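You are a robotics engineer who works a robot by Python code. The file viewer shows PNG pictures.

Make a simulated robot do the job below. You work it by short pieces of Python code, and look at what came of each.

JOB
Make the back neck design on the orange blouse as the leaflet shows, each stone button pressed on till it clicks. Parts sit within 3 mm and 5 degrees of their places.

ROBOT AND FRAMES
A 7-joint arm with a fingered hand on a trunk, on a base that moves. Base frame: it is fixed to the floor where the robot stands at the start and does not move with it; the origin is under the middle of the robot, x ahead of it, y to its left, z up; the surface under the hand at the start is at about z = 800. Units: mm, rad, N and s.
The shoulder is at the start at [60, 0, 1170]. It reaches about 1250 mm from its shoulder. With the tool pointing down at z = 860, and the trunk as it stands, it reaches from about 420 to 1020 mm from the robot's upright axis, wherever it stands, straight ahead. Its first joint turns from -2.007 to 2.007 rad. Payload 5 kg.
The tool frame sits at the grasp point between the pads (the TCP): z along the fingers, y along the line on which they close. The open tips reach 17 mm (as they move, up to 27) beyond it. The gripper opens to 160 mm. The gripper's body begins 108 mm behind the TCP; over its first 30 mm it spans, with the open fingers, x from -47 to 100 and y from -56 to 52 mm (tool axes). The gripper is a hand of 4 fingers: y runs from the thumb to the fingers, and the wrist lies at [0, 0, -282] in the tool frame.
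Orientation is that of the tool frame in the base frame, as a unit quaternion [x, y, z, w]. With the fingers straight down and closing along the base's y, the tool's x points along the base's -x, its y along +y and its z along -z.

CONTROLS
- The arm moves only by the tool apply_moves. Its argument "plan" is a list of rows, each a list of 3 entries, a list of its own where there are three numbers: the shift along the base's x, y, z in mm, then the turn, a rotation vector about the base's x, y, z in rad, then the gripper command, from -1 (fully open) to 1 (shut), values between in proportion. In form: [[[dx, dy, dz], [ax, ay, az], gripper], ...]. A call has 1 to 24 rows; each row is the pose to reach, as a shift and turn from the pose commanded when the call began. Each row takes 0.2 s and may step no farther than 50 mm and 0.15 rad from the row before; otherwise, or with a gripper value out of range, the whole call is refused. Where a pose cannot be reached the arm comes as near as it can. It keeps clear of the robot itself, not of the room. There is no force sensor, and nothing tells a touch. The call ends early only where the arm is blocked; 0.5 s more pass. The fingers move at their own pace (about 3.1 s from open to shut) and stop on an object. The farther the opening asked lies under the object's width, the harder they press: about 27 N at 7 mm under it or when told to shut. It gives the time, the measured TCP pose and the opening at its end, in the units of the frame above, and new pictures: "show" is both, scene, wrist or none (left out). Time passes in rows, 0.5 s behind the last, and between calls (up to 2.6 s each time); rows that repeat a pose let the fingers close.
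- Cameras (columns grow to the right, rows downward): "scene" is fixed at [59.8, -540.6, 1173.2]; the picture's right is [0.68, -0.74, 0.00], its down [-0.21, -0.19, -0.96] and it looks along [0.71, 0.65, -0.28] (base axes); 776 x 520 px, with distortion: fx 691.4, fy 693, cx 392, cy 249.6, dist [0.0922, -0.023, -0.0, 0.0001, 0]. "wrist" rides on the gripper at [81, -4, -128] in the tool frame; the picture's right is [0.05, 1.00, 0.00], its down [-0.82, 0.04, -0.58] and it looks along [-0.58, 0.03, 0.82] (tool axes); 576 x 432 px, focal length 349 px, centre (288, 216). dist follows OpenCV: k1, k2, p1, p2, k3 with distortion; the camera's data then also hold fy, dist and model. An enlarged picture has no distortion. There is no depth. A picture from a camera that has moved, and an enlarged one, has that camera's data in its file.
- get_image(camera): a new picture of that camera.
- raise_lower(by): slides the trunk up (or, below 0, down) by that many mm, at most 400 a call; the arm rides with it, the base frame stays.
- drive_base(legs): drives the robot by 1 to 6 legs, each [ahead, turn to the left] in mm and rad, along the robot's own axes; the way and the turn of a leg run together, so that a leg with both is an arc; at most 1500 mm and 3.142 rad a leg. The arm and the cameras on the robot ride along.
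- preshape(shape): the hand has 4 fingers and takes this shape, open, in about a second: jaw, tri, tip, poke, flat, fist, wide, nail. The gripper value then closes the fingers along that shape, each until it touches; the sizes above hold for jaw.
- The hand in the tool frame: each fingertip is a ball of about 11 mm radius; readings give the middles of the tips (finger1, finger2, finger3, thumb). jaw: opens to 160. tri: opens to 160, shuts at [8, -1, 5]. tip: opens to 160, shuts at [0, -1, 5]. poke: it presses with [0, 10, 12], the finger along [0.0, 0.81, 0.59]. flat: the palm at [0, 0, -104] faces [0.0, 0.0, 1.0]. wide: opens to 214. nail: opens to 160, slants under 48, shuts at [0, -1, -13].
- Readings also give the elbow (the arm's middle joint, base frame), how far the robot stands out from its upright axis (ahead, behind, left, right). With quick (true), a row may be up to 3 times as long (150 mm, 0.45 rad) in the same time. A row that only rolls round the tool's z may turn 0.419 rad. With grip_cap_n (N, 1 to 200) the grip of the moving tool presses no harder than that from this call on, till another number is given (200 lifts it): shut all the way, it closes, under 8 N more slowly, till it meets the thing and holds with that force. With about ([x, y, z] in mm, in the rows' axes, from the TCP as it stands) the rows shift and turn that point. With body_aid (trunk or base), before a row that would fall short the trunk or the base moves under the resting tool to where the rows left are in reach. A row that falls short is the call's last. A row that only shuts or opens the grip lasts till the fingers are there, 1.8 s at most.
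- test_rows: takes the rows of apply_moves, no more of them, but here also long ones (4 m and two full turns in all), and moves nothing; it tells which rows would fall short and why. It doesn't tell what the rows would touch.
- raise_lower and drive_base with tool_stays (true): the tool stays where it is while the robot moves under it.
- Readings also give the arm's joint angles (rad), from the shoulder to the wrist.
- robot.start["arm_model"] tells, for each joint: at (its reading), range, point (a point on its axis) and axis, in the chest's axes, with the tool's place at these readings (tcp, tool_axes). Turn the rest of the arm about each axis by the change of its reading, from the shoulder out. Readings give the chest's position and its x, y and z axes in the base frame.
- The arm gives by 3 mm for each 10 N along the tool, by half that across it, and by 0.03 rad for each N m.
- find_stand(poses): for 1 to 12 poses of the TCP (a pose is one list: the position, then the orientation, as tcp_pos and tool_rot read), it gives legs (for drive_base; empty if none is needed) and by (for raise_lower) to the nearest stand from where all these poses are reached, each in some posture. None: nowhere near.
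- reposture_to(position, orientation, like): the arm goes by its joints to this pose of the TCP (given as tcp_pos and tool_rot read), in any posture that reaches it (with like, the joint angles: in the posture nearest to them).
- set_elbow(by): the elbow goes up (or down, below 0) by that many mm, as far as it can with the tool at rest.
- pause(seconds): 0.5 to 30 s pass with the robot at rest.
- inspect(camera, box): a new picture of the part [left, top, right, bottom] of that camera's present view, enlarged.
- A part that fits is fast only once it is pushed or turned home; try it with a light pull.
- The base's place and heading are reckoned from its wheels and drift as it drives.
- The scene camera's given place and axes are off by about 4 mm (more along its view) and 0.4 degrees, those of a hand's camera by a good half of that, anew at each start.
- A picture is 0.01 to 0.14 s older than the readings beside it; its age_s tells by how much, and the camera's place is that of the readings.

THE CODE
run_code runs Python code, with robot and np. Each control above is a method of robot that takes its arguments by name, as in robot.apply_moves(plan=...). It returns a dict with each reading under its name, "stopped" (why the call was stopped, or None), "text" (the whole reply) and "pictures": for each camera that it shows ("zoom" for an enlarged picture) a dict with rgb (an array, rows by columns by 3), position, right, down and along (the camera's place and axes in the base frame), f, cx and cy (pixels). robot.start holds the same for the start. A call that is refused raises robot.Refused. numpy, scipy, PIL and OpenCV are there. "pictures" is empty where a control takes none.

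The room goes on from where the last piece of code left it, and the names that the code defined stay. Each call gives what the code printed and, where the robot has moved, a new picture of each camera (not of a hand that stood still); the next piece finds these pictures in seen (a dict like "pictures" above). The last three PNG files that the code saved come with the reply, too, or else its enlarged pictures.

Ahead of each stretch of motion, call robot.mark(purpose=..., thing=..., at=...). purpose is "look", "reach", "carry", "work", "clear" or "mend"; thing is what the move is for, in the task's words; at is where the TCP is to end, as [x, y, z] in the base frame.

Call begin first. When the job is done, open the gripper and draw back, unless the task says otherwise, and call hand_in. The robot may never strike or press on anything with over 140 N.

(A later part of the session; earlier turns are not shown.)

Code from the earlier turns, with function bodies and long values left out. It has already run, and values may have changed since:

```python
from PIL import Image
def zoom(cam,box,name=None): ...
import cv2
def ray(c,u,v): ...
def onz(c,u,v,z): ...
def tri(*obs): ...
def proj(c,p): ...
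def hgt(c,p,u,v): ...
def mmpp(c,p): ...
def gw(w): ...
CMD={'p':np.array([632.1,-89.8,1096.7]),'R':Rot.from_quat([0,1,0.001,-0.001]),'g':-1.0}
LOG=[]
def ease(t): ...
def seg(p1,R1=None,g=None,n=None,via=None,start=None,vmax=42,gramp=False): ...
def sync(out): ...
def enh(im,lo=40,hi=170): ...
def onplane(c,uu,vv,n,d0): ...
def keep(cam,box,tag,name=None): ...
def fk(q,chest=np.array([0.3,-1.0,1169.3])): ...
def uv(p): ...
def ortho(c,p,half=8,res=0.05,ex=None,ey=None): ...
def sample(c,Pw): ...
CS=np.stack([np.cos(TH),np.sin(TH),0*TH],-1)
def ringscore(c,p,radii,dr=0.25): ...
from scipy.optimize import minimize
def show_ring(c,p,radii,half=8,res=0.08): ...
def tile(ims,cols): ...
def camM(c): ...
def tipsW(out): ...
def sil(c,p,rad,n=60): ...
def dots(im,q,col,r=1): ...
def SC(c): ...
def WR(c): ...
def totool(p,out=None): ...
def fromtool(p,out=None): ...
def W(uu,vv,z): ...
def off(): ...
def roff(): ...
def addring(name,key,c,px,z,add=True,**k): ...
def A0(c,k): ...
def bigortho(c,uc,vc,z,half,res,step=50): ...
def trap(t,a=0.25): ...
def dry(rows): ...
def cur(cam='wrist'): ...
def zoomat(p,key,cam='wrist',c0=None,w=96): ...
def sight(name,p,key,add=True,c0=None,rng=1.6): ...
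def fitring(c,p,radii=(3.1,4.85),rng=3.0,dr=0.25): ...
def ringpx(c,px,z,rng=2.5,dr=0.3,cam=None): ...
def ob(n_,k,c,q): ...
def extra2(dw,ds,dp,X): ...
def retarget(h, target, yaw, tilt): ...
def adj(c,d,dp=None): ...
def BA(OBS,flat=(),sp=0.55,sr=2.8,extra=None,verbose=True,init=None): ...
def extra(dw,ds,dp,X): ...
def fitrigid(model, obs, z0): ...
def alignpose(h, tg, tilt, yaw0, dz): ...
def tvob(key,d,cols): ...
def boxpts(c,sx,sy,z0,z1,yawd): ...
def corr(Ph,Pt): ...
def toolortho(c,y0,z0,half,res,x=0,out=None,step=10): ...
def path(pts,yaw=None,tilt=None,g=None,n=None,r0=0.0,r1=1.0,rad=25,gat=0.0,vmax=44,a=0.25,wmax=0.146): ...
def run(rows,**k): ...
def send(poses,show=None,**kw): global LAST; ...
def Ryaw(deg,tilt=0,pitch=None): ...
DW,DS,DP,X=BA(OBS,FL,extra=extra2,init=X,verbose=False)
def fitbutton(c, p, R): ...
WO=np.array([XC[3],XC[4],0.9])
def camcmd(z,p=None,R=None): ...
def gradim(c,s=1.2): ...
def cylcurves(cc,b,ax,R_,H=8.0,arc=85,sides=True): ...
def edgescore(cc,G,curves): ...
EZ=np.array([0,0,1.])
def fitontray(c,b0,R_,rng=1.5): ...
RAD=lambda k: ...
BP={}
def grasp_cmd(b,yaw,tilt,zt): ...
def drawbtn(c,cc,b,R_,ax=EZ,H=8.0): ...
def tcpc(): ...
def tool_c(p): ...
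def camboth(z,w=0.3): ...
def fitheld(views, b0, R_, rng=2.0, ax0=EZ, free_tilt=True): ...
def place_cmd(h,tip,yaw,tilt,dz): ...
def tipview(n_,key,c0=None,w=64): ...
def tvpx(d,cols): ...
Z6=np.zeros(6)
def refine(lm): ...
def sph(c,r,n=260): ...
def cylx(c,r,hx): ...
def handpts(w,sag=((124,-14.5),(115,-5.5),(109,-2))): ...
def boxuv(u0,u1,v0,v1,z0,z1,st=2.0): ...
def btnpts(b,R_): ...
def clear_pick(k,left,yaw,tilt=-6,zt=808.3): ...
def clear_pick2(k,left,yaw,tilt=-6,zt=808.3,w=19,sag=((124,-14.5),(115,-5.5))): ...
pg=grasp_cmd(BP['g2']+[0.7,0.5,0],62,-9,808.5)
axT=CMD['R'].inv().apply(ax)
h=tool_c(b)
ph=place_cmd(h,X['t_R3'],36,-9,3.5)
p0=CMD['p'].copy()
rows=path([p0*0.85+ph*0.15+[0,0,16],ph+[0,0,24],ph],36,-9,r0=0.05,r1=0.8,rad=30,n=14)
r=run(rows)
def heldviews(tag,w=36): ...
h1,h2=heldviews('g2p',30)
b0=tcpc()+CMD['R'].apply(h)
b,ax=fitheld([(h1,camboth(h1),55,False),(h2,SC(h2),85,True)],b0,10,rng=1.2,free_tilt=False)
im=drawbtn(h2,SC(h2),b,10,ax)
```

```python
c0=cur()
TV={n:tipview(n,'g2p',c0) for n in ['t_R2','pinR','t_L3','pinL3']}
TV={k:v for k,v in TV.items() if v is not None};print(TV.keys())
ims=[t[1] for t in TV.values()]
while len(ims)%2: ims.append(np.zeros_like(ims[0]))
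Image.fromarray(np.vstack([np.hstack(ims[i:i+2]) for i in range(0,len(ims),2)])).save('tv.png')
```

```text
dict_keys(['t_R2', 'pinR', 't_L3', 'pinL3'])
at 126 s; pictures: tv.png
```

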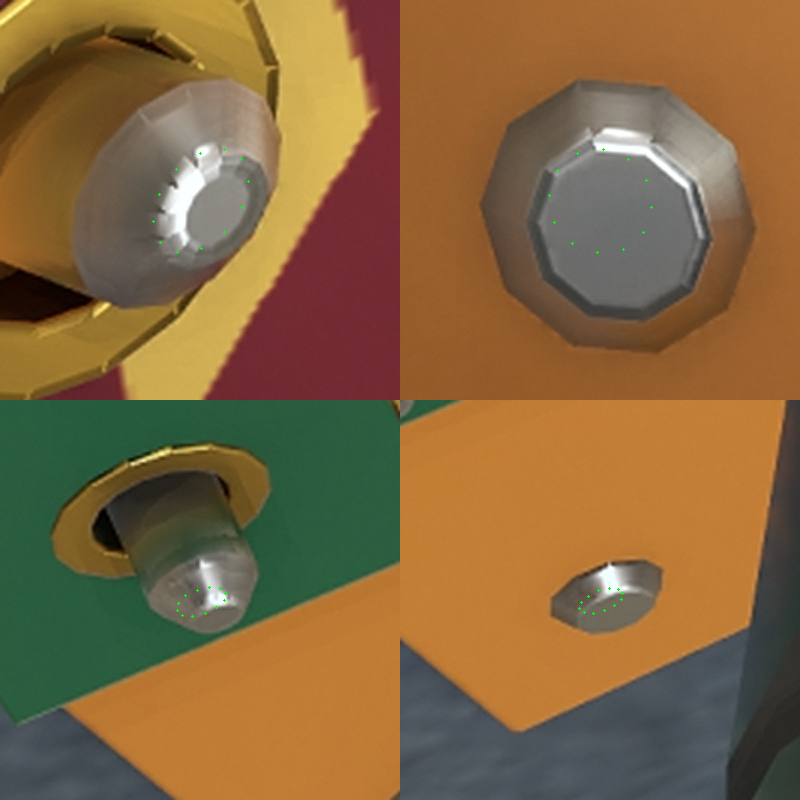

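```python
dp=refine(tvpx({'t_R2':(217,211),'pinR':(619,229),'t_L3':(215,616),'pinL3':(617,611)},2))
b,ax=fitheld([(h1,adj(camboth(h1),Z6,dp),55,False),(h2,SC(h2),85,True)],b,10,rng=0.8,free_tilt=False)
print('button - stud',b-X['t_R3'])
```

```text
pose fix [-0.06 -0.49 -0.39 -0.46  0.65 -1.12] res [ 0.01  0.11 -0.07 -0.12  0.06 -0.09 -0.04  0.05]
score 564.8 shift [-0.3  -0.73  0.25] axis deg [ 0.14 -0.15] tool [ 0.48 -2.79  5.23]
button - stud [ 0.25 -0.55  2.84]
at 126 s; pictures: none, as the robot has not moved
```

```python
off=b-X['t_R3'];p0=CMD['p'].copy();R_=CMD['R']
ps=p0+[-off[0],-off[1]*0.9,829.5-b[2]]
robot.mark(purpose='carry',thing='small green stone button',at=list(map(float,ps+WO)))
r=send([(np.r_[ps[:2],p0[2]-1.5],R_,1.0),(np.r_[ps[:2],p0[2]-4],R_,1.0),(ps,R_,1.0)]);print(r['fingertips'])
def seatview(stud,zs,name='s1.png',R_=10,w=24):
    q=proj(SC(cur('scene')),X[stud])
    c=keep('scene',[int(q[0])-w,int(q[1])-w*2//3-2,int(q[0])+w,int(q[1])+w*2//3-2],'seat')
    cc=SC(c);G=gradim(c);bs=np.r_[X[stud][:2],zs]
    e=np.cross(bs-cc['position'],EZ);e/=np.linalg.norm(e)
    f=lambda x:-edgescore(cc,G,cylcurves(cc,bs+e*x[0]+EZ*x[1],EZ,R_))
    g=min((f([a,d]),a,d) for a in np.arange(-1.2,1.21,.2) for d in np.arange(-0.6,4.6,.2));x0=np.array(g[1:])
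    o=minimize(f,x0,method='Nelder-Mead',options=dict(xatol=0.01,initial_simplex=[x0,x0+[.1,0],x0+[0,.1]]))
    print(stud,'side %.2f above seat %.2f score %.0f'%(o.x[0],o.x[1],-o.fun))
    Image.fromarray(drawbtn(c,cc,bs,R_)).save(name);return o.x
seatview('t_R3',829.5);keep('wrist',[232,160,332,235],'x','w.png');
```

```text
t 126.4 tcp [792.4, 148.7, 836.0] err [ 0.1  -2.26  1.79] roterr(mrad) [-0.29 -3.02  3.59] w 11.3 tips [-0.7, 16.5, -10.3] [0.3, -20.5, -14.2]
[[30.2, 94.4, 3.8], [-0.7, 16.5, -10.3], [-30.2, 93.8, 3.9], [0.3, -20.5, -14.2]]
t_R3 side -0.23 above seat 1.13 score 257
at 126 s; pictures: scene, wrist, s1.png, w.png
```

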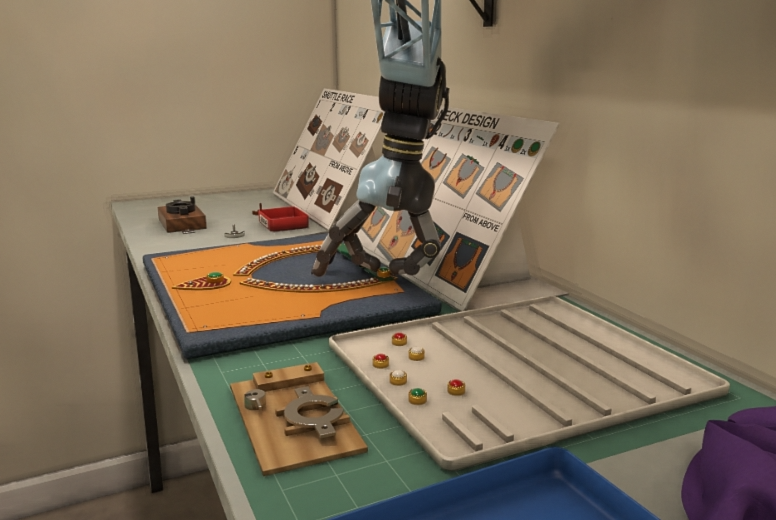

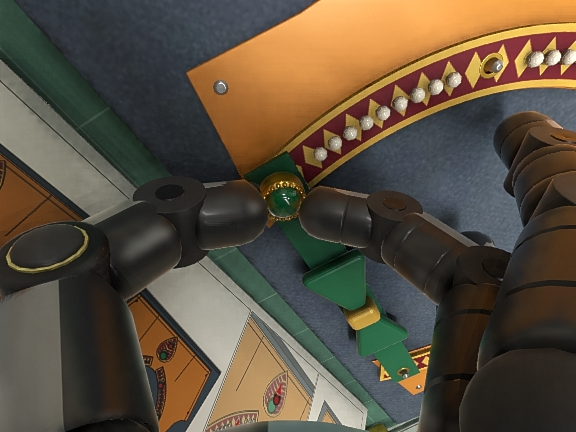

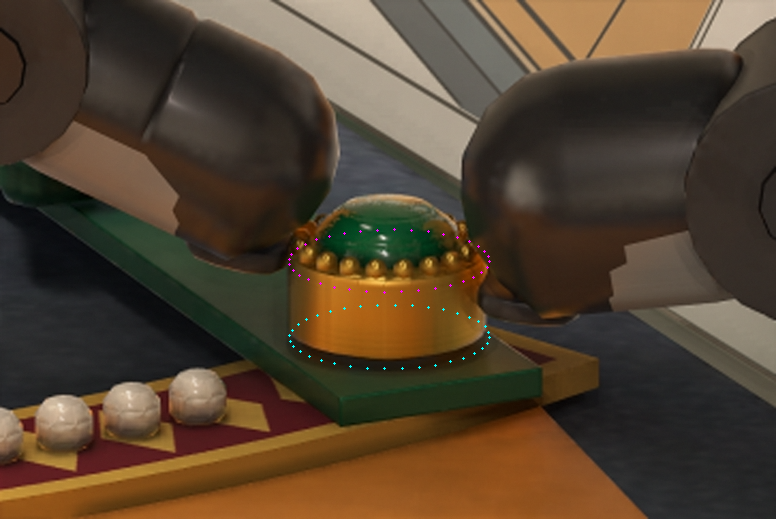

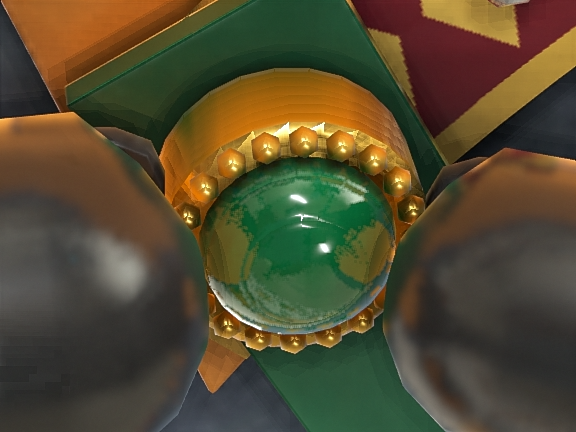

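```python
robot.mark(purpose='work',thing='small green stone button',at=list(map(float,ps+WO)))
r=send([(ps-[0,0,d],R_,1.0) for d in (2,4.5,6.5)],grip_cap_n=20);print(r['fingertips'])
seatview('t_R3',829.5);keep('wrist',[232,160,332,235],'x','w.png');
```

```text
t 127.2 tcp [794.1, 147.3, 835.5] err [ 1.8  -3.66  7.79] roterr(mrad) [ 0.32 -4.92  3.44] w 11.6 tips [0.1, 16.1, -11.9] [1.0, -18.5, -14.1]
[[30.0, 95.0, 4.1], [0.1, 16.1, -11.9], [-29.6, 95.5, 4.9], [1.0, -18.5, -14.1]]
t_R3 side 0.02 above seat -0.11 score 209
at 127 s; pictures: scene, wrist, s1.png, w.png
```

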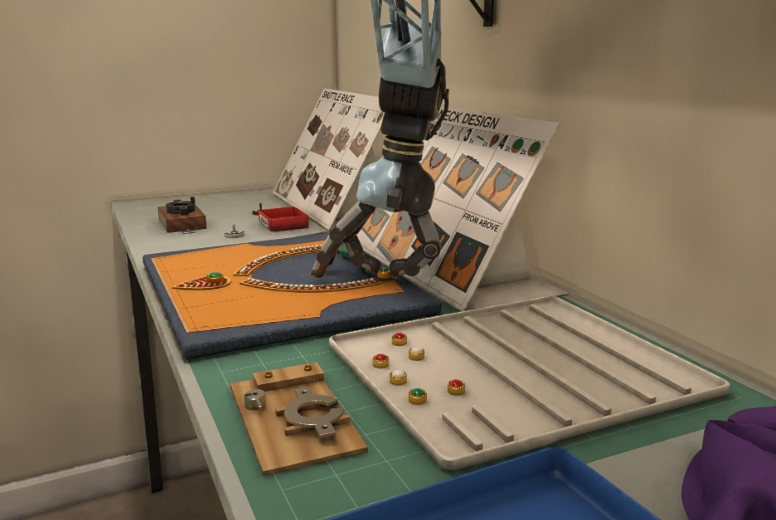

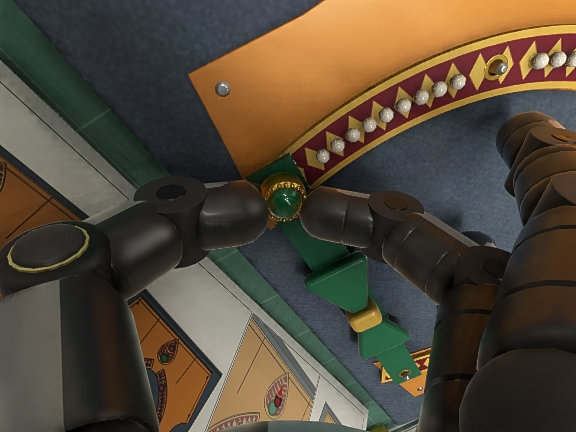

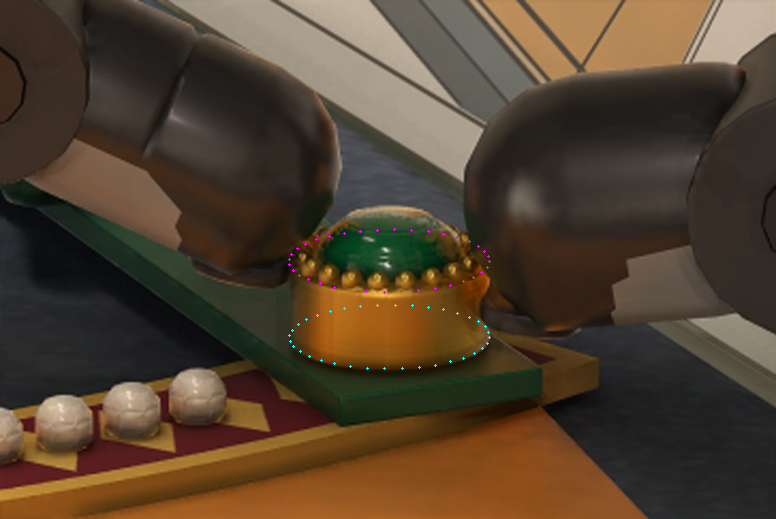

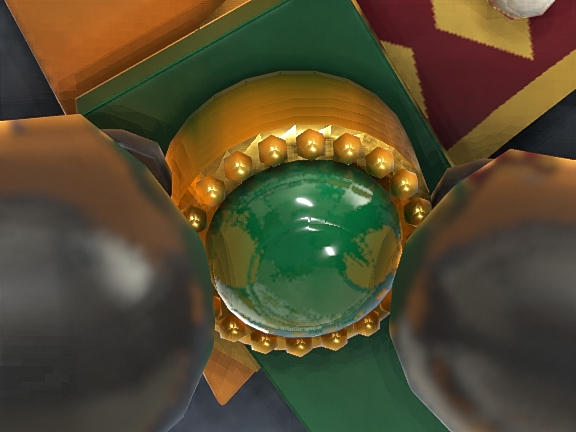

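```python
robot.mark(purpose='work',thing='small green stone button',at=list(map(float,ps+WO)))
r=send([(ps+[0,0,d],R_,1.0) for d in (-2,1.5)],grip_cap_n=8);print(r['fingertips'])
seatview('t_R3',829.5);keep('wrist',[232,160,332,235],'x','w.png');
```

```text
t 128.1 tcp [794.3, 149.1, 835.0] err [ 2.   -1.86 -0.71] roterr(mrad) [-2.85 -1.6   1.89] w 10.5 tips [-0.4, 16.0, -11.1] [0.0, -19.1, -12.6]
[[30.0, 95.0, 4.1], [-0.4, 16.0, -11.1], [-29.6, 95.5, 4.9], [0.0, -19.1, -12.6]]
t_R3 side -0.01 above seat -0.11 score 210
at 128 s; pictures: scene, wrist, s1.png, w.png
```

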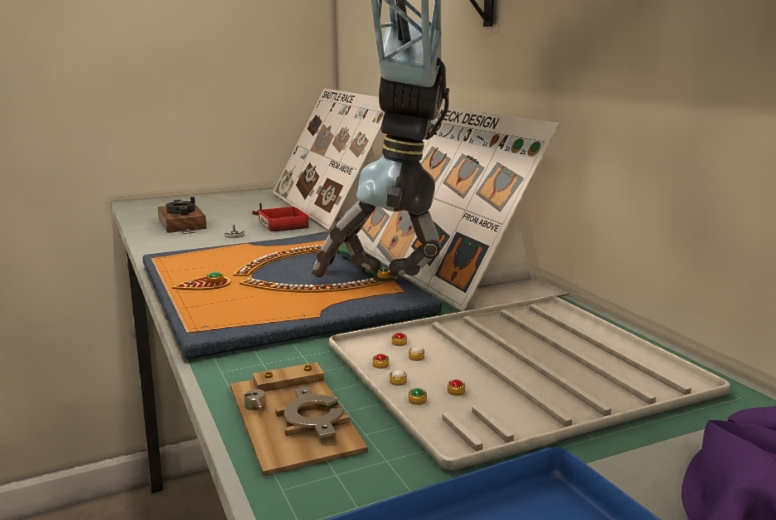

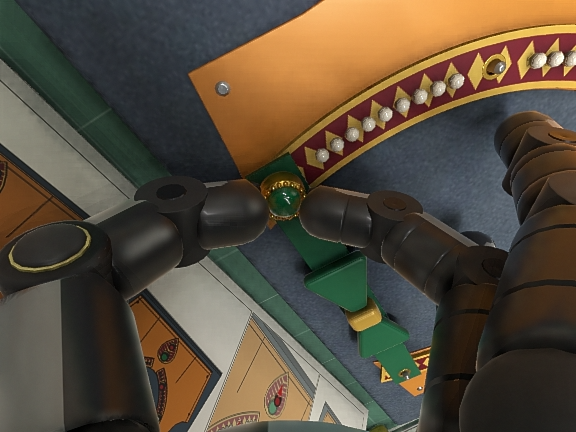

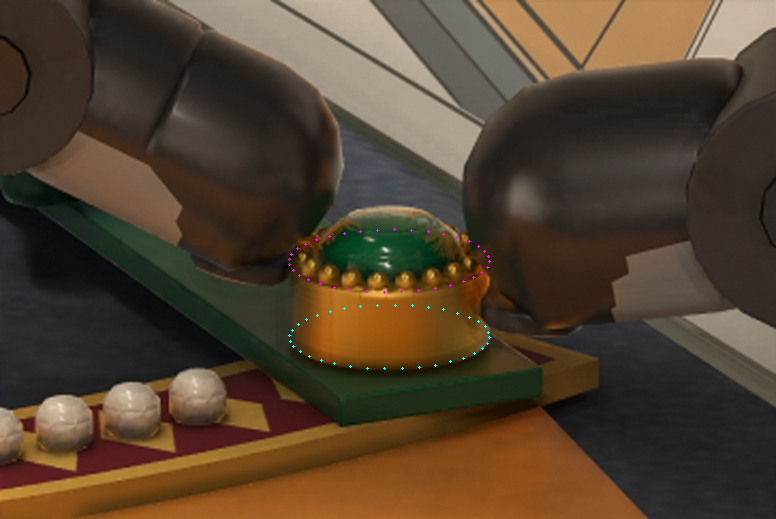

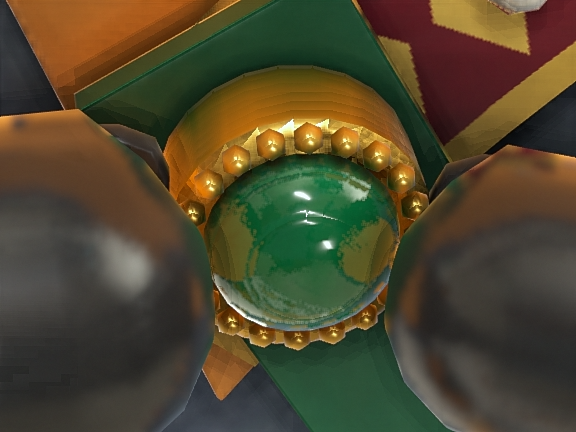

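```python
left=['g1','W1','W2','R1','R2','R3']
for t_ in (-7,-8):
    print(t_);clear_pick2('g1',left,[-44,-40,-36,12,16,20,24],t_,808.5,w=19,sag=((124,-14.5),(115,-5.5),(110,-3)))
z=keep('scene',[225,350,375,450],'fx','s1.png')
z2=keep('scene',[345,322,485,416],'S')
for k in left:
    b,s=fitontray(z2,BP[k],10);print(k,b-BP[k],round(s))
```

```text
-7
-44 pinch 1.1 [536.  64. 812.] spare 6.5 [625. 207. 813.] low 804.3 814.1
-40 pinch 2.7 [536.  60. 814.] spare 2.2 [625. 210. 813.] low 804.3 814.1
-36 pinch 1.1 [573.  67. 812.] spare 0.7 [619. 209. 817.] low 804.3 814.1
12 pinch 2.4 [608.  68. 812.] spare 0.4 [472. 185. 822.] low 804.3 814.1
16 pinch 2.9 [608.  68. 812.] spare 0.7 [484. 174. 822.] low 804.3 814.1
20 pinch 2.9 [608.  68. 812.] spare 0.5 [476. 185. 822.] low 804.3 814.1
24 pinch 2.5 [608.  68. 812.] spare 0.3 [456. 170. 822.] low 804.3 814.1
-8
-44 pinch 0.6 [536.  66. 814.] spare 7.8 [625. 208. 813.] low 803.8 816.0
-40 pinch 2.6 [536.  60. 814.] spare 3.9 [621. 209. 816.] low 803.8 816.0
-36 pinch 0.7 [573.  68. 810.] spare 0.9 [621. 211. 816.] low 803.8 816.0
12 pinch 1.9 [608.  68. 812.] spare 0.2 [480. 178. 822.] low 803.8 816.0
16 pinch 2.2 [608.  68. 812.] spare 0.8 [480. 182. 822.] low 803.8 816.0
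20 pinch 2.5 [608.  67. 812.] spare 0.3 [476. 174. 822.] low 803.8 816.0
24 pinch 2.0 [608.  68. 812.] spare 0.3 [498. 220. 826.] low 803.8 816.0
g1 [-0.  0.  0.] 282
W1 [ 0. -0.  0.] 316
W2 [-0.  0.  0.] 297
R1 [-0. -0.  0.] 325
R2 [-0. -0.  0.] 312
R3 [-0.15 -0.13  0.  ] 281
at 128 s; pictures: s1.png
```

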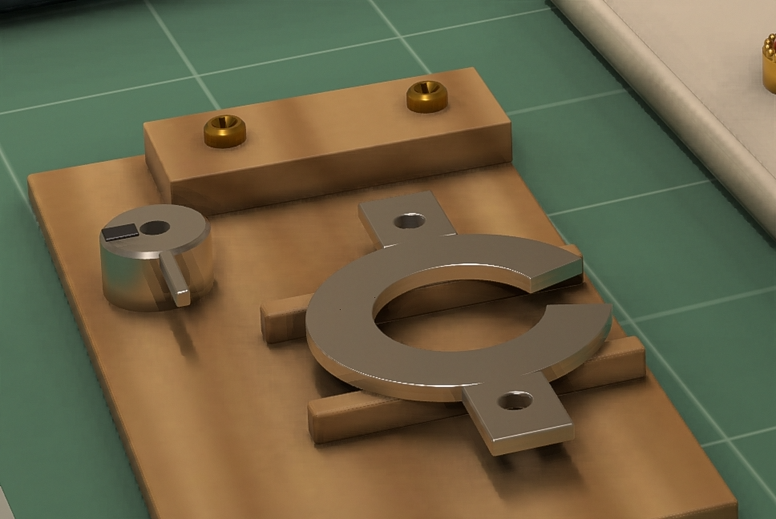

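```python
cz=SC(z)
for nm,px,zz in [('tab1',(360,201),818.5),('tab2',(429,190),818.5),('tab3',(378,246),818.5),('tab4',(455,233),818.5),('ringtip',(582,256),818.5),('ringtip2',(611,305),818.5),('blk1',(511,121),818.5),('blk2',(473,68),818.5),('blk3',(170,182),818.5),('screw',(427,88),822.5),('blk1b',(511,160),807),('brd',(738,505),807)]:
    print(nm,np.round(uv(onz(cz,*px,zz)),1))
a=np.array(Image.open('s.png')).astype(float);b_=cur('scene')['rgb'].astype(float)
for nm,(l,t,rr,bb) in {'ring':(280,385,350,440),'tray':(440,400,520,450)}.items():
    print(nm,cv2.phaseCorrelate(a[t:bb,l:rr].mean(2),b_[t:bb,l:rr].mean(2)))
for y_ in (6,10,14,18):
    Rn=Ryaw(y_,-8);t=grasp_cmd(BP['g1'],y_,-8,808.7)+WO
    print(y_,[np.round(uv(t+Rn.apply([x,yy,zz])),0) for x in (-30,30) for yy,zz in ((115,-5.5),(108,-2))])
clear_pick2('g1',left,[6,8,10,14,18],-8,808.8,w=19)
```

```text
tab1 [449.3 168.  818.5]
tab2 [463.8 166.5 818.5]
tab3 [446.8 147.9 818.5]
tab4 [462.6 146.5 818.5]
ringtip [482.5 126.5 818.5]
ringtip2 [480.6 105.7 818.5]
blk1 [490.  189.3 818.5]
blk2 [491.2 217.8 818.5]
blk3 [415.9 193.  818.5]
screw [476.2 204.6 822.5]
blk1b [491.1 193.5 807. ]
brd [482.4  47.1 807. ]
ring ((0.08109625846073243, 0.02699793326028299), 0.9120131135178023)
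tray ((0.01449363081299282, 0.10705894309269581), 0.764260944337805)
6 [array([541., 229., 830.]), array([544., 223., 826.]), array([488., 200., 830.]), array([491., 195., 826.])]
10 [array([533., 227., 830.]), array([536., 221., 826.]), array([482., 194., 830.]), array([486., 189., 826.])]
14 [array([525., 224., 830.]), array([529., 219., 826.]), array([477., 188., 830.]), array([480., 183., 826.])]
18 [array([517., 220., 830.]), array([521., 215., 826.]), array([472., 181., 830.]), array([476., 177., 826.])]
6 pinch 0.7 [580.  65. 810.] spare 0.7 [488. 208. 830.] low 804.1 819.5
8 pinch 0.9 [580.  67. 810.] spare 0.4 [484. 208. 830.] low 804.1 819.5
10 pinch 2.3 [608.  68. 812.] spare 0.6 [480. 204. 830.] low 804.1 819.5
14 pinch 2.3 [608.  68. 812.] spare 0.1 [480. 182. 822.] low 804.1 819.5
18 pinch 2.3 [608.  68. 812.] spare 0.6 [464. 182. 822.] low 804.1 819.5
at 128 s; pictures: none, as the robot has not moved
```

```python
def release_and_reach(prev,k,name,yaw,tilt=-8,zt=808.8,w=19,up=34):
    global pg
    p0=CMD['p'].copy();pg=grasp_cmd(BP[k]+[0.3,0.4,0],yaw,tilt,zt)
    robot.mark(purpose='clear',thing=prev,at=list(map(float,p0+[0,0,up]+WO)))
    r=send([(p0,CMD['R'],gw(w)),(p0+[0,0,3],CMD['R'],gw(w))],grip_cap_n=8)
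    if r['stopped'] or r['grip_width']<w-2.5: return r
    robot.mark(purpose='reach',thing=name,at=list(map(float,pg+WO)))
    top=p0[2]+up
    rows=path([p0+[0,0,up],np.r_[pg[:2],top-4],pg+[0,0,9]],yaw,tilt,gw(w),r0=0.15,r1=0.8,rad=20)
    rows+=[(pg+[0,0,d],rows[-1][1],gw(w)) for d in (3,0)]
    print(len(rows));r=run(rows);print(r['fingertips']);return r
r=release_and_reach('small green stone button','g1','small green stone button',18)
h1,h2=heldviews('g1a',50)
Image.fromarray(drawbtn(h1,camboth(h1),BP['g1'],10)).save('w.png');Image.fromarray(drawbtn(h2,SC(h2),BP['g1'],10)).save('s1.png')
seatview('t_R3',829.5,'s2.png');
```

```text
t 129.8 tcp [795.2, 149.1, 838.9] err [ 2.9  -1.86  0.19] roterr(mrad) [-0.96 -0.98  1.84] w 18.7 tips [0.4, 20.0, -11.3] [-0.1, -23.2, -14.5]
15
t 133.2 tcp [568.0, -111.4, 809.9] err [ 1.71 -2.1   2.  ] roterr(mrad) [ 0.55 -1.89  1.83] w 19.5 tips [0.4, 20.0, -11.3] [-0.1, -23.2, -14.5]
[[29.8, 125.1, -14.9], [0.4, 20.0, -11.3], [-30.4, 124.6, -15.0], [-0.1, -23.2, -14.5]]
t_R3 side 1.04 above seat 1.92 score 107
at 133 s; pictures: scene, wrist, w.png, s1.png, s2.png
```

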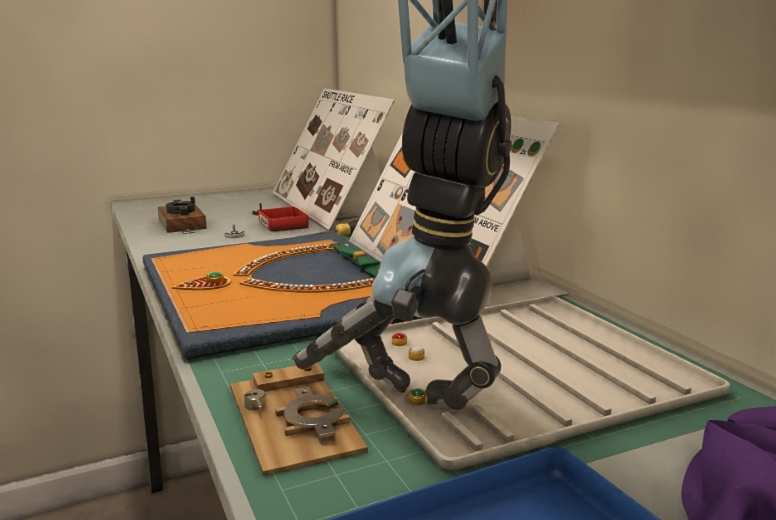

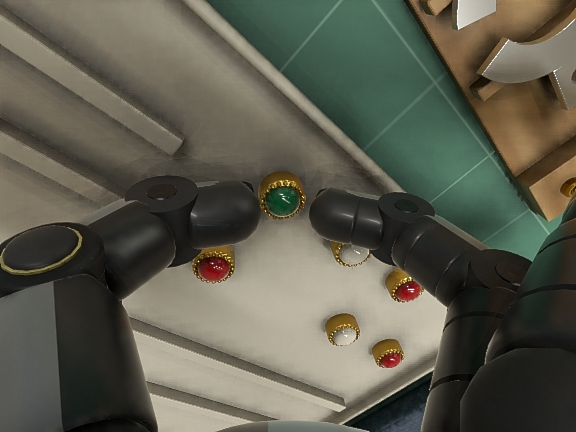

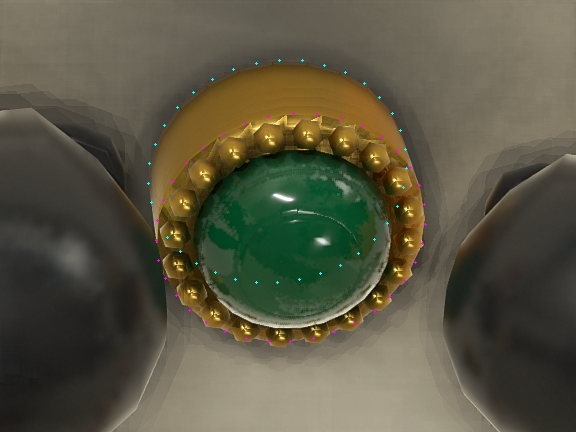

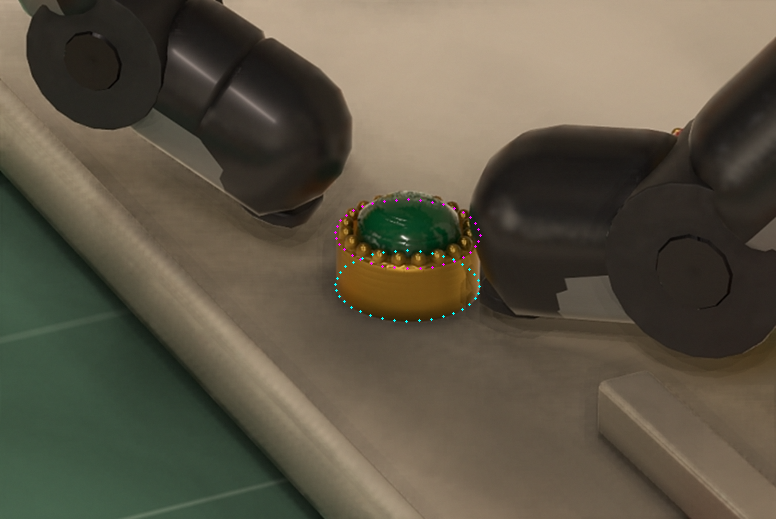

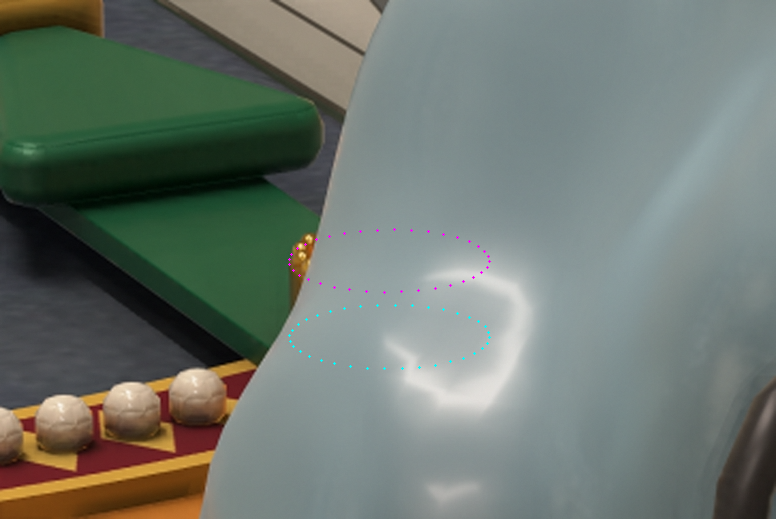

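```python
def pinch_lift(k,name):
    global h1,h2,h,b,ax
    robot.mark(purpose='carry',thing=name,at=list(map(float,pg+[0,0,40]+WO)))
    R_=CMD['R']
    r=send([(pg,R_,1.0)]+[(pg+[0,0,d],R_,1.0) for d in (7,15,24,34,40)],grip_cap_n=8);print(r['fingertips'])
    h1,h2=heldviews(k+'h',40)
    b,ax=fitheld([(h1,camboth(h1),55,False),(h2,SC(h2),85,True)],BP[k]+[0,0,40],10,free_tilt=False)
    h=tool_c(b)
    Image.fromarray(drawbtn(h1,camboth(h1),b,10,ax)).save('w.png');Image.fromarray(drawbtn(h2,SC(h2),b,10,ax)).save('s1.png')
    return r
r=pinch_lift('g1','small green stone button')
```

```text
t 135.5 tcp [567.9, -111.6, 849.3] err [ 1.61 -2.3   1.4 ] roterr(mrad) [ 0.86 -3.86  1.69] w 11.4 tips [0.3, 16.4, -12.1] [-0.1, -19.7, -13.9]
[[30.0, 101.9, 1.6], [0.3, 16.4, -12.1], [-30.7, 96.7, 3.8], [-0.1, -19.7, -13.9]]
score 399.4 shift [-0.07  0.75  0.39] axis deg [ 0.23 -0.35] tool [ 0.55 -2.2   4.65]
at 136 s; pictures: scene, wrist, w.png, s1.png
```

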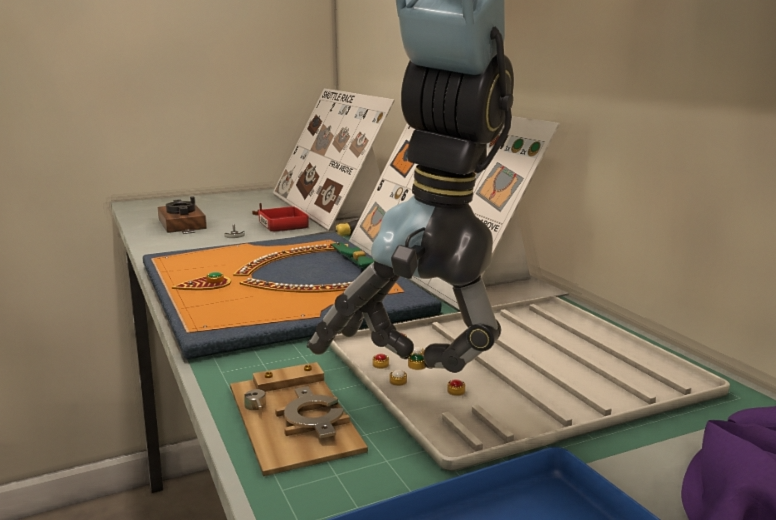

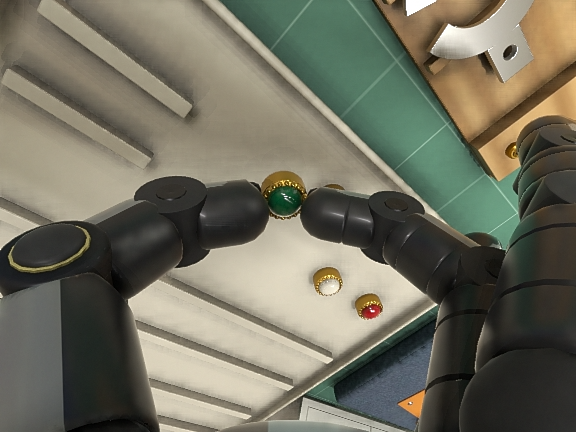

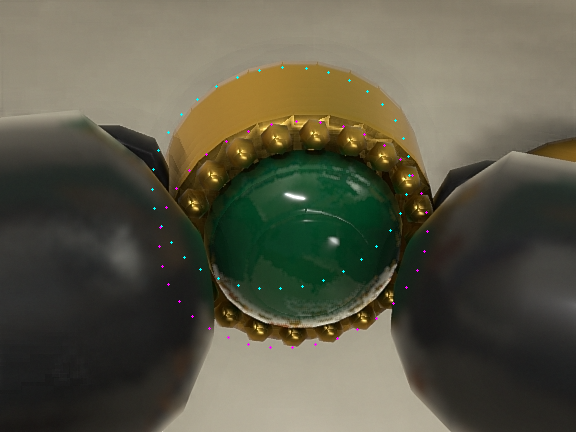

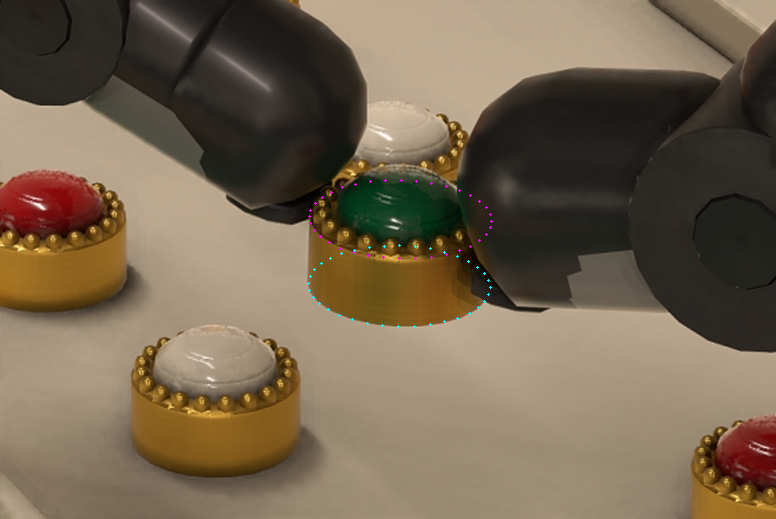

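```python
def carry_hover(stud,name,yaw,tilt,hh,lms,n=None,zt=866):
    global h1,h2,b,ax,TV,h
    h=np.array(hh);ph=place_cmd(h,X[stud],yaw,tilt,3.5)
    robot.mark(purpose='carry',thing=name,at=list(map(float,ph+WO)))
    p0=CMD['p'].copy();p1=p0*0.85+ph*0.15;p1[2]=zt
    rows=path([p1,np.r_[ph[:2],zt],ph+[0,0,6]],yaw,tilt,r0=0.05,r1=0.8,rad=22,n=n)
    rows+=[(ph+[0,0,d],rows[-1][1],1.0) for d in (1.5,0)]
    t=send(rows,test=True);print(len(rows),t.split('\n')[0])
    if 'every row' not in t: return
    r=run(rows);print(r['fingertips'])
    h1,h2=heldviews(stud,30)
    b0=tcpc()+CMD['R'].apply(h)
    b,ax=fitheld([(h1,camboth(h1),55,False),(h2,SC(h2),85,True)],b0,10,rng=1.2,free_tilt=False)
    print('button - stud',b-X[stud])
    im=drawbtn(h2,SC(h2),b,10,ax);dots(im,proj(SC(h2),X[stud]+CS[::6]*1.1),(0,255,0),1)
    Image.fromarray(drawbtn(h1,camboth(h1),b,10,ax)).save('w.png');Image.fromarray(im).save('s1.png')
    c0=cur();TV={n_:tipview(n_,stud,c0) for n_ in lms};TV={k:v for k,v in TV.items() if v is not None};print(list(TV))
    if TV:Image.fromarray(tile([t[1] for t in TV.values()],2)).save('tv.png')
    return r
r=carry_hover('t_L3','small green stone button',62,-8,[0.6,-2.3,5.0],['pinL3','t_L2','pinL','t_R2','t_L1'])
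```

```text
19 every row is in reach
t 139.5 tcp [870.9, 332.8, 843.2] err [ 3.11 -1.62  2.  ] roterr(mrad) [ 7.75 -0.19  4.44] w 11.5 tips [0.3, 16.4, -12.1] [-0.1, -19.7, -13.9]
[[30.2, 95.5, 5.3], [0.3, 16.4, -12.1], [-30.0, 94.3, 4.0], [-0.1, -19.7, -13.9]]
score 485.8 shift [-0.76  0.1   0.96] axis deg [ 0.1 -0.3] tool [ 0.87 -1.46  4.15]
button - stud [-0.76  0.1   4.46]
['pinL3', 't_L2', 'pinL']
at 140 s; pictures: scene, wrist, w.png, s1.png, tv.png
```

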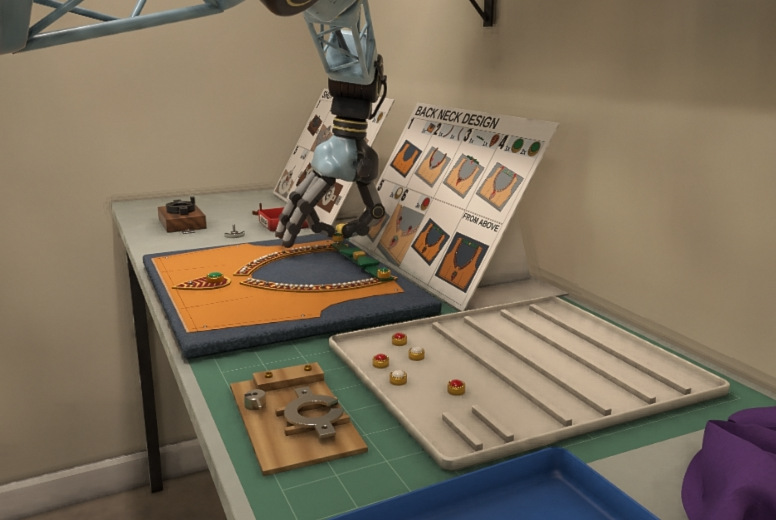

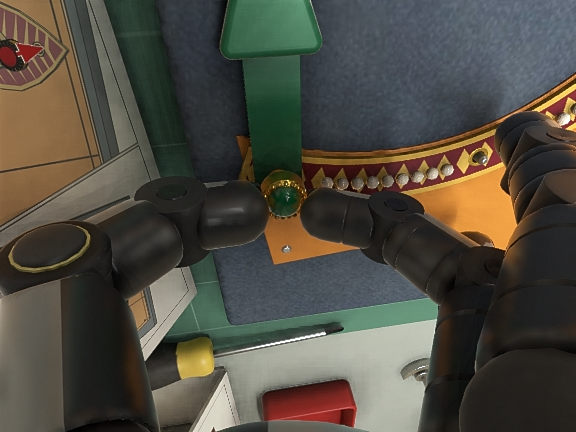

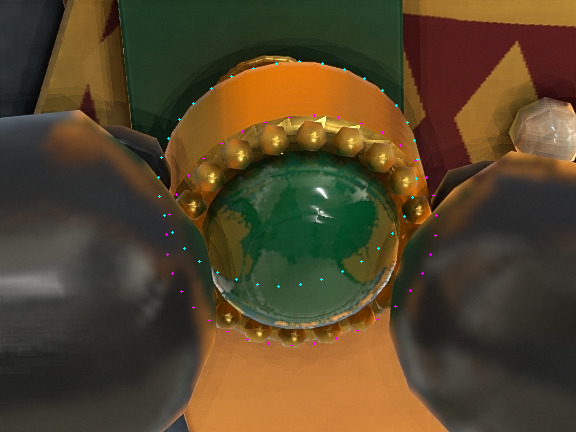

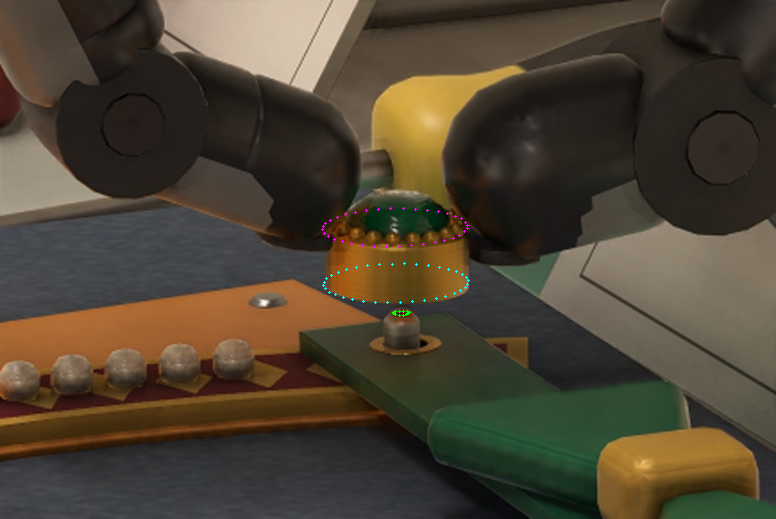

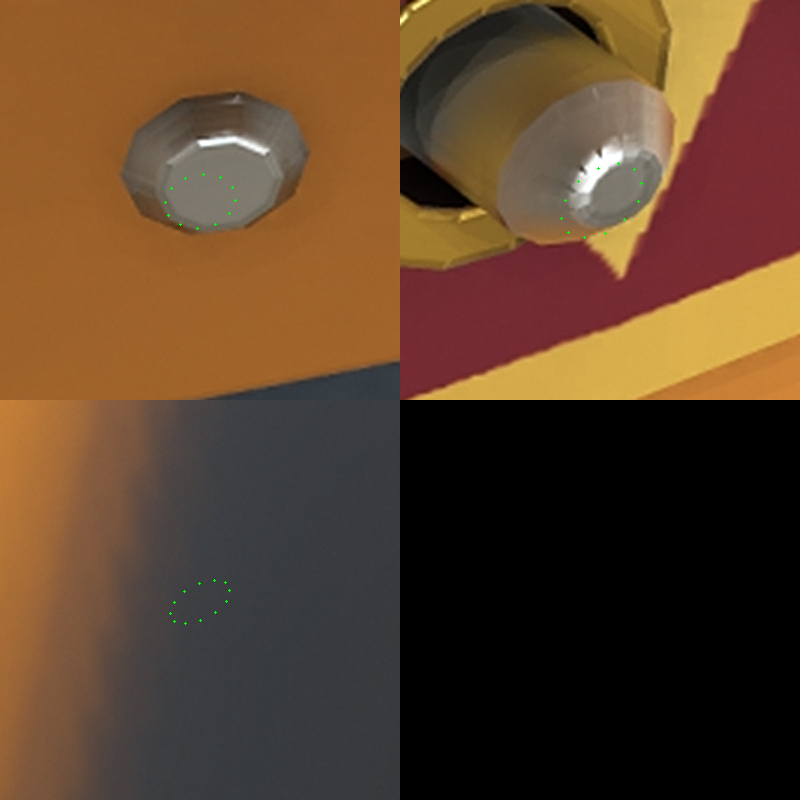

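```python
print(r['elbow'],r['joint angles'],r['chest position'])
dp=refine(tvpx({'pinL3':(221,186),'t_L2':(619,191)},2))
b,ax=fitheld([(h1,adj(camboth(h1),Z6,dp),55,False),(h2,SC(h2),85,True)],b,10,rng=0.8,free_tilt=False)
print('button - stud',b-X['t_L3'])
print([ (L['time_s'],L['elbow'],L['chest position']) for L in LOG[-12:]])
```

```text
[546.4, 56.2, 1271.5] [-0.065, 1.299, 0.745, 0.906, -0.648, 1.222, -2.026] [0.4, 0.7, 1170.8]
pose fix [ 0.63 -0.13  0.3   0.19 -0.62 -0.05] res [-0.07  0.07  0.01 -0.04]
score 512.7 shift [ 0.67  0.24 -0.34] axis deg [ 0.12 -0.26] tool [ 0.35 -1.98  4.42]
button - stud [-0.09  0.33  4.12]
[(115.4, [477.5, 24.6, 1443.2], [0.3, 1.1, 1170.9]), (119.2, [352.4, -290.4, 1455.2], [1.4, 0.2, 1170.5]), (120.0, [360.9, -292.4, 1445.5], [1.3, 0.1, 1170.5]), (122.3, [340.9, -284.9, 1472.4], [1.4, 0.2, 1170.5]), (125.6, [502.1, -91.7, 1388.4], [0.5, 0.5, 1169.1]), (126.4, [504.0, -87.5, 1385.0], [0.2, 0.6, 1169.2]), (127.2, [504.8, -90.2, 1385.1], [-0.3, 0.1, 1169.5]), (128.1, [503.2, -91.6, 1384.8], [0.2, -0.1, 1168.8]), (129.8, [504.2, -89.4, 1384.3], [0.1, -0.1, 1168.9]), (133.2, [367.9, -238.5, 1490.5], [0.4, -0.6, 1172.1]), (135.5, [340.9, -234.1, 1515.3], [0.4, -0.7, 1172.1]), (139.5, [546.4, 56.2, 1271.5], [0.4, 0.7, 1170.8])]
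at 140 s; pictures: none, as the robot has not moved
```

```python
def lower_on(stud,name,off,zs):
    global ps
    p0=CMD['p'].copy();R_=CMD['R'];ps=p0+[-off[0],-off[1],zs-b[2]]
    robot.mark(purpose='carry',thing=name,at=list(map(float,ps+WO)))
    r=send([(np.r_[ps[:2],p0[2]-1.5],R_,1.0),(np.r_[ps[:2],(p0[2]-1.5+ps[2])/2],R_,1.0),(ps,R_,1.0)]);print(r['fingertips'])
    x=seatview(stud,zs);return x
def press_home(stud,name,zs,d=6.5):
    R_=CMD['R'];robot.mark(purpose='work',thing=name,at=list(map(float,ps+WO)))
    r=send([(ps-[0,0,d_],R_,1.0) for d_ in (2,4.5,d)],grip_cap_n=20);print(r['fingertips'])
    return seatview(stud,zs,'s2.png')
def light_pull(stud,name,zs,d=1.5):
    R_=CMD['R'];robot.mark(purpose='work',thing=name,at=list(map(float,ps+WO)))
    r=send([(ps+[0,0,d_],R_,1.0) for d_ in (-2,d)],grip_cap_n=8);print(r['fingertips'])
    return seatview(stud,zs,'s3.png')
x=lower_on('t_L3','small green stone button',[-0.25,0.35],829.5)
```

```text
t 140.4 tcp [870.5, 332.3, 835.4] err [ 2.46 -1.77  2.15] roterr(mrad) [ 7.75 -0.19  4.44] w 11.6 tips [0.3, 16.4, -12.1] [-0.1, -19.7, -13.9]
[[30.2, 95.5, 5.3], [0.3, 16.4, -12.1], [-30.0, 94.3, 4.0], [-0.1, -19.7, -13.9]]
t_L3 side 0.02 above seat 0.46 score 228
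at 140 s; pictures: scene, wrist, s1.png
```

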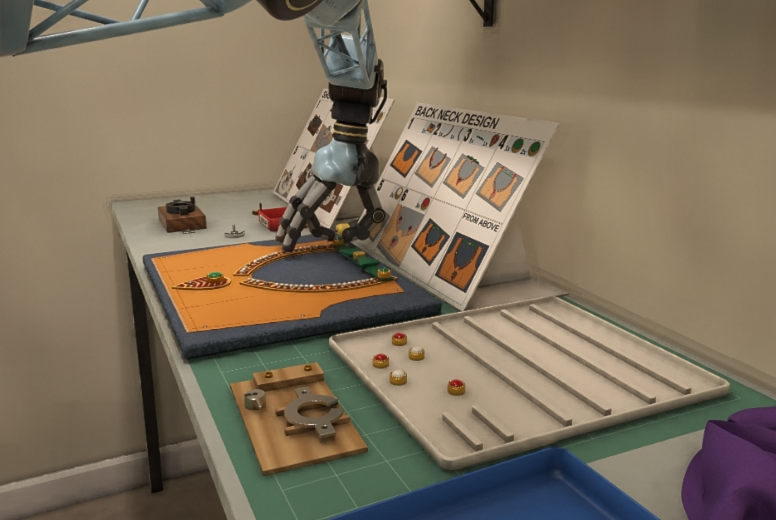

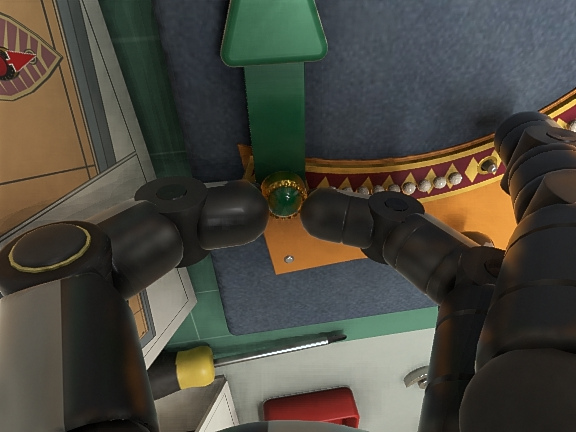

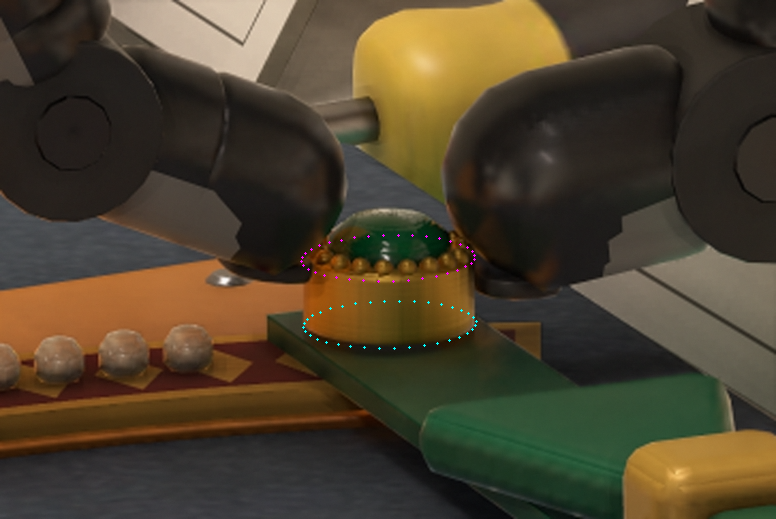

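```python
x=press_home('t_L3','small green stone button',829.5)
if x[1]<0.3: x=light_pull('t_L3','small green stone button',829.5)
```

```text
t 141.3 tcp [870.9, 332.1, 834.7] err [ 2.86 -1.97  7.95] roterr(mrad) [ 2.55 -3.15  2.95] w 11.9 tips [-0.2, 17.6, -12.1] [-0.1, -19.7, -13.9]
[[29.9, 95.0, 3.6], [-0.2, 17.6, -12.1], [-29.6, 95.1, 4.3], [-0.1, -19.7, -13.9]]
t_L3 side -0.06 above seat -0.15 score 231
t 142.2 tcp [868.7, 331.4, 833.6] err [ 0.66 -2.67 -1.15] roterr(mrad) [ 1.52 -1.44  3.06] w 11.2 tips [-0.1, 16.1, -11.2] [-0.1, -19.7, -13.9]
[[29.7, 94.1, 5.6], [-0.1, 16.1, -11.2], [-29.6, 95.1, 4.3], [-0.1, -19.7, -13.9]]
t_L3 side -0.05 above seat -0.15 score 233
at 142 s; pictures: scene, wrist, s2.png, s3.png
```

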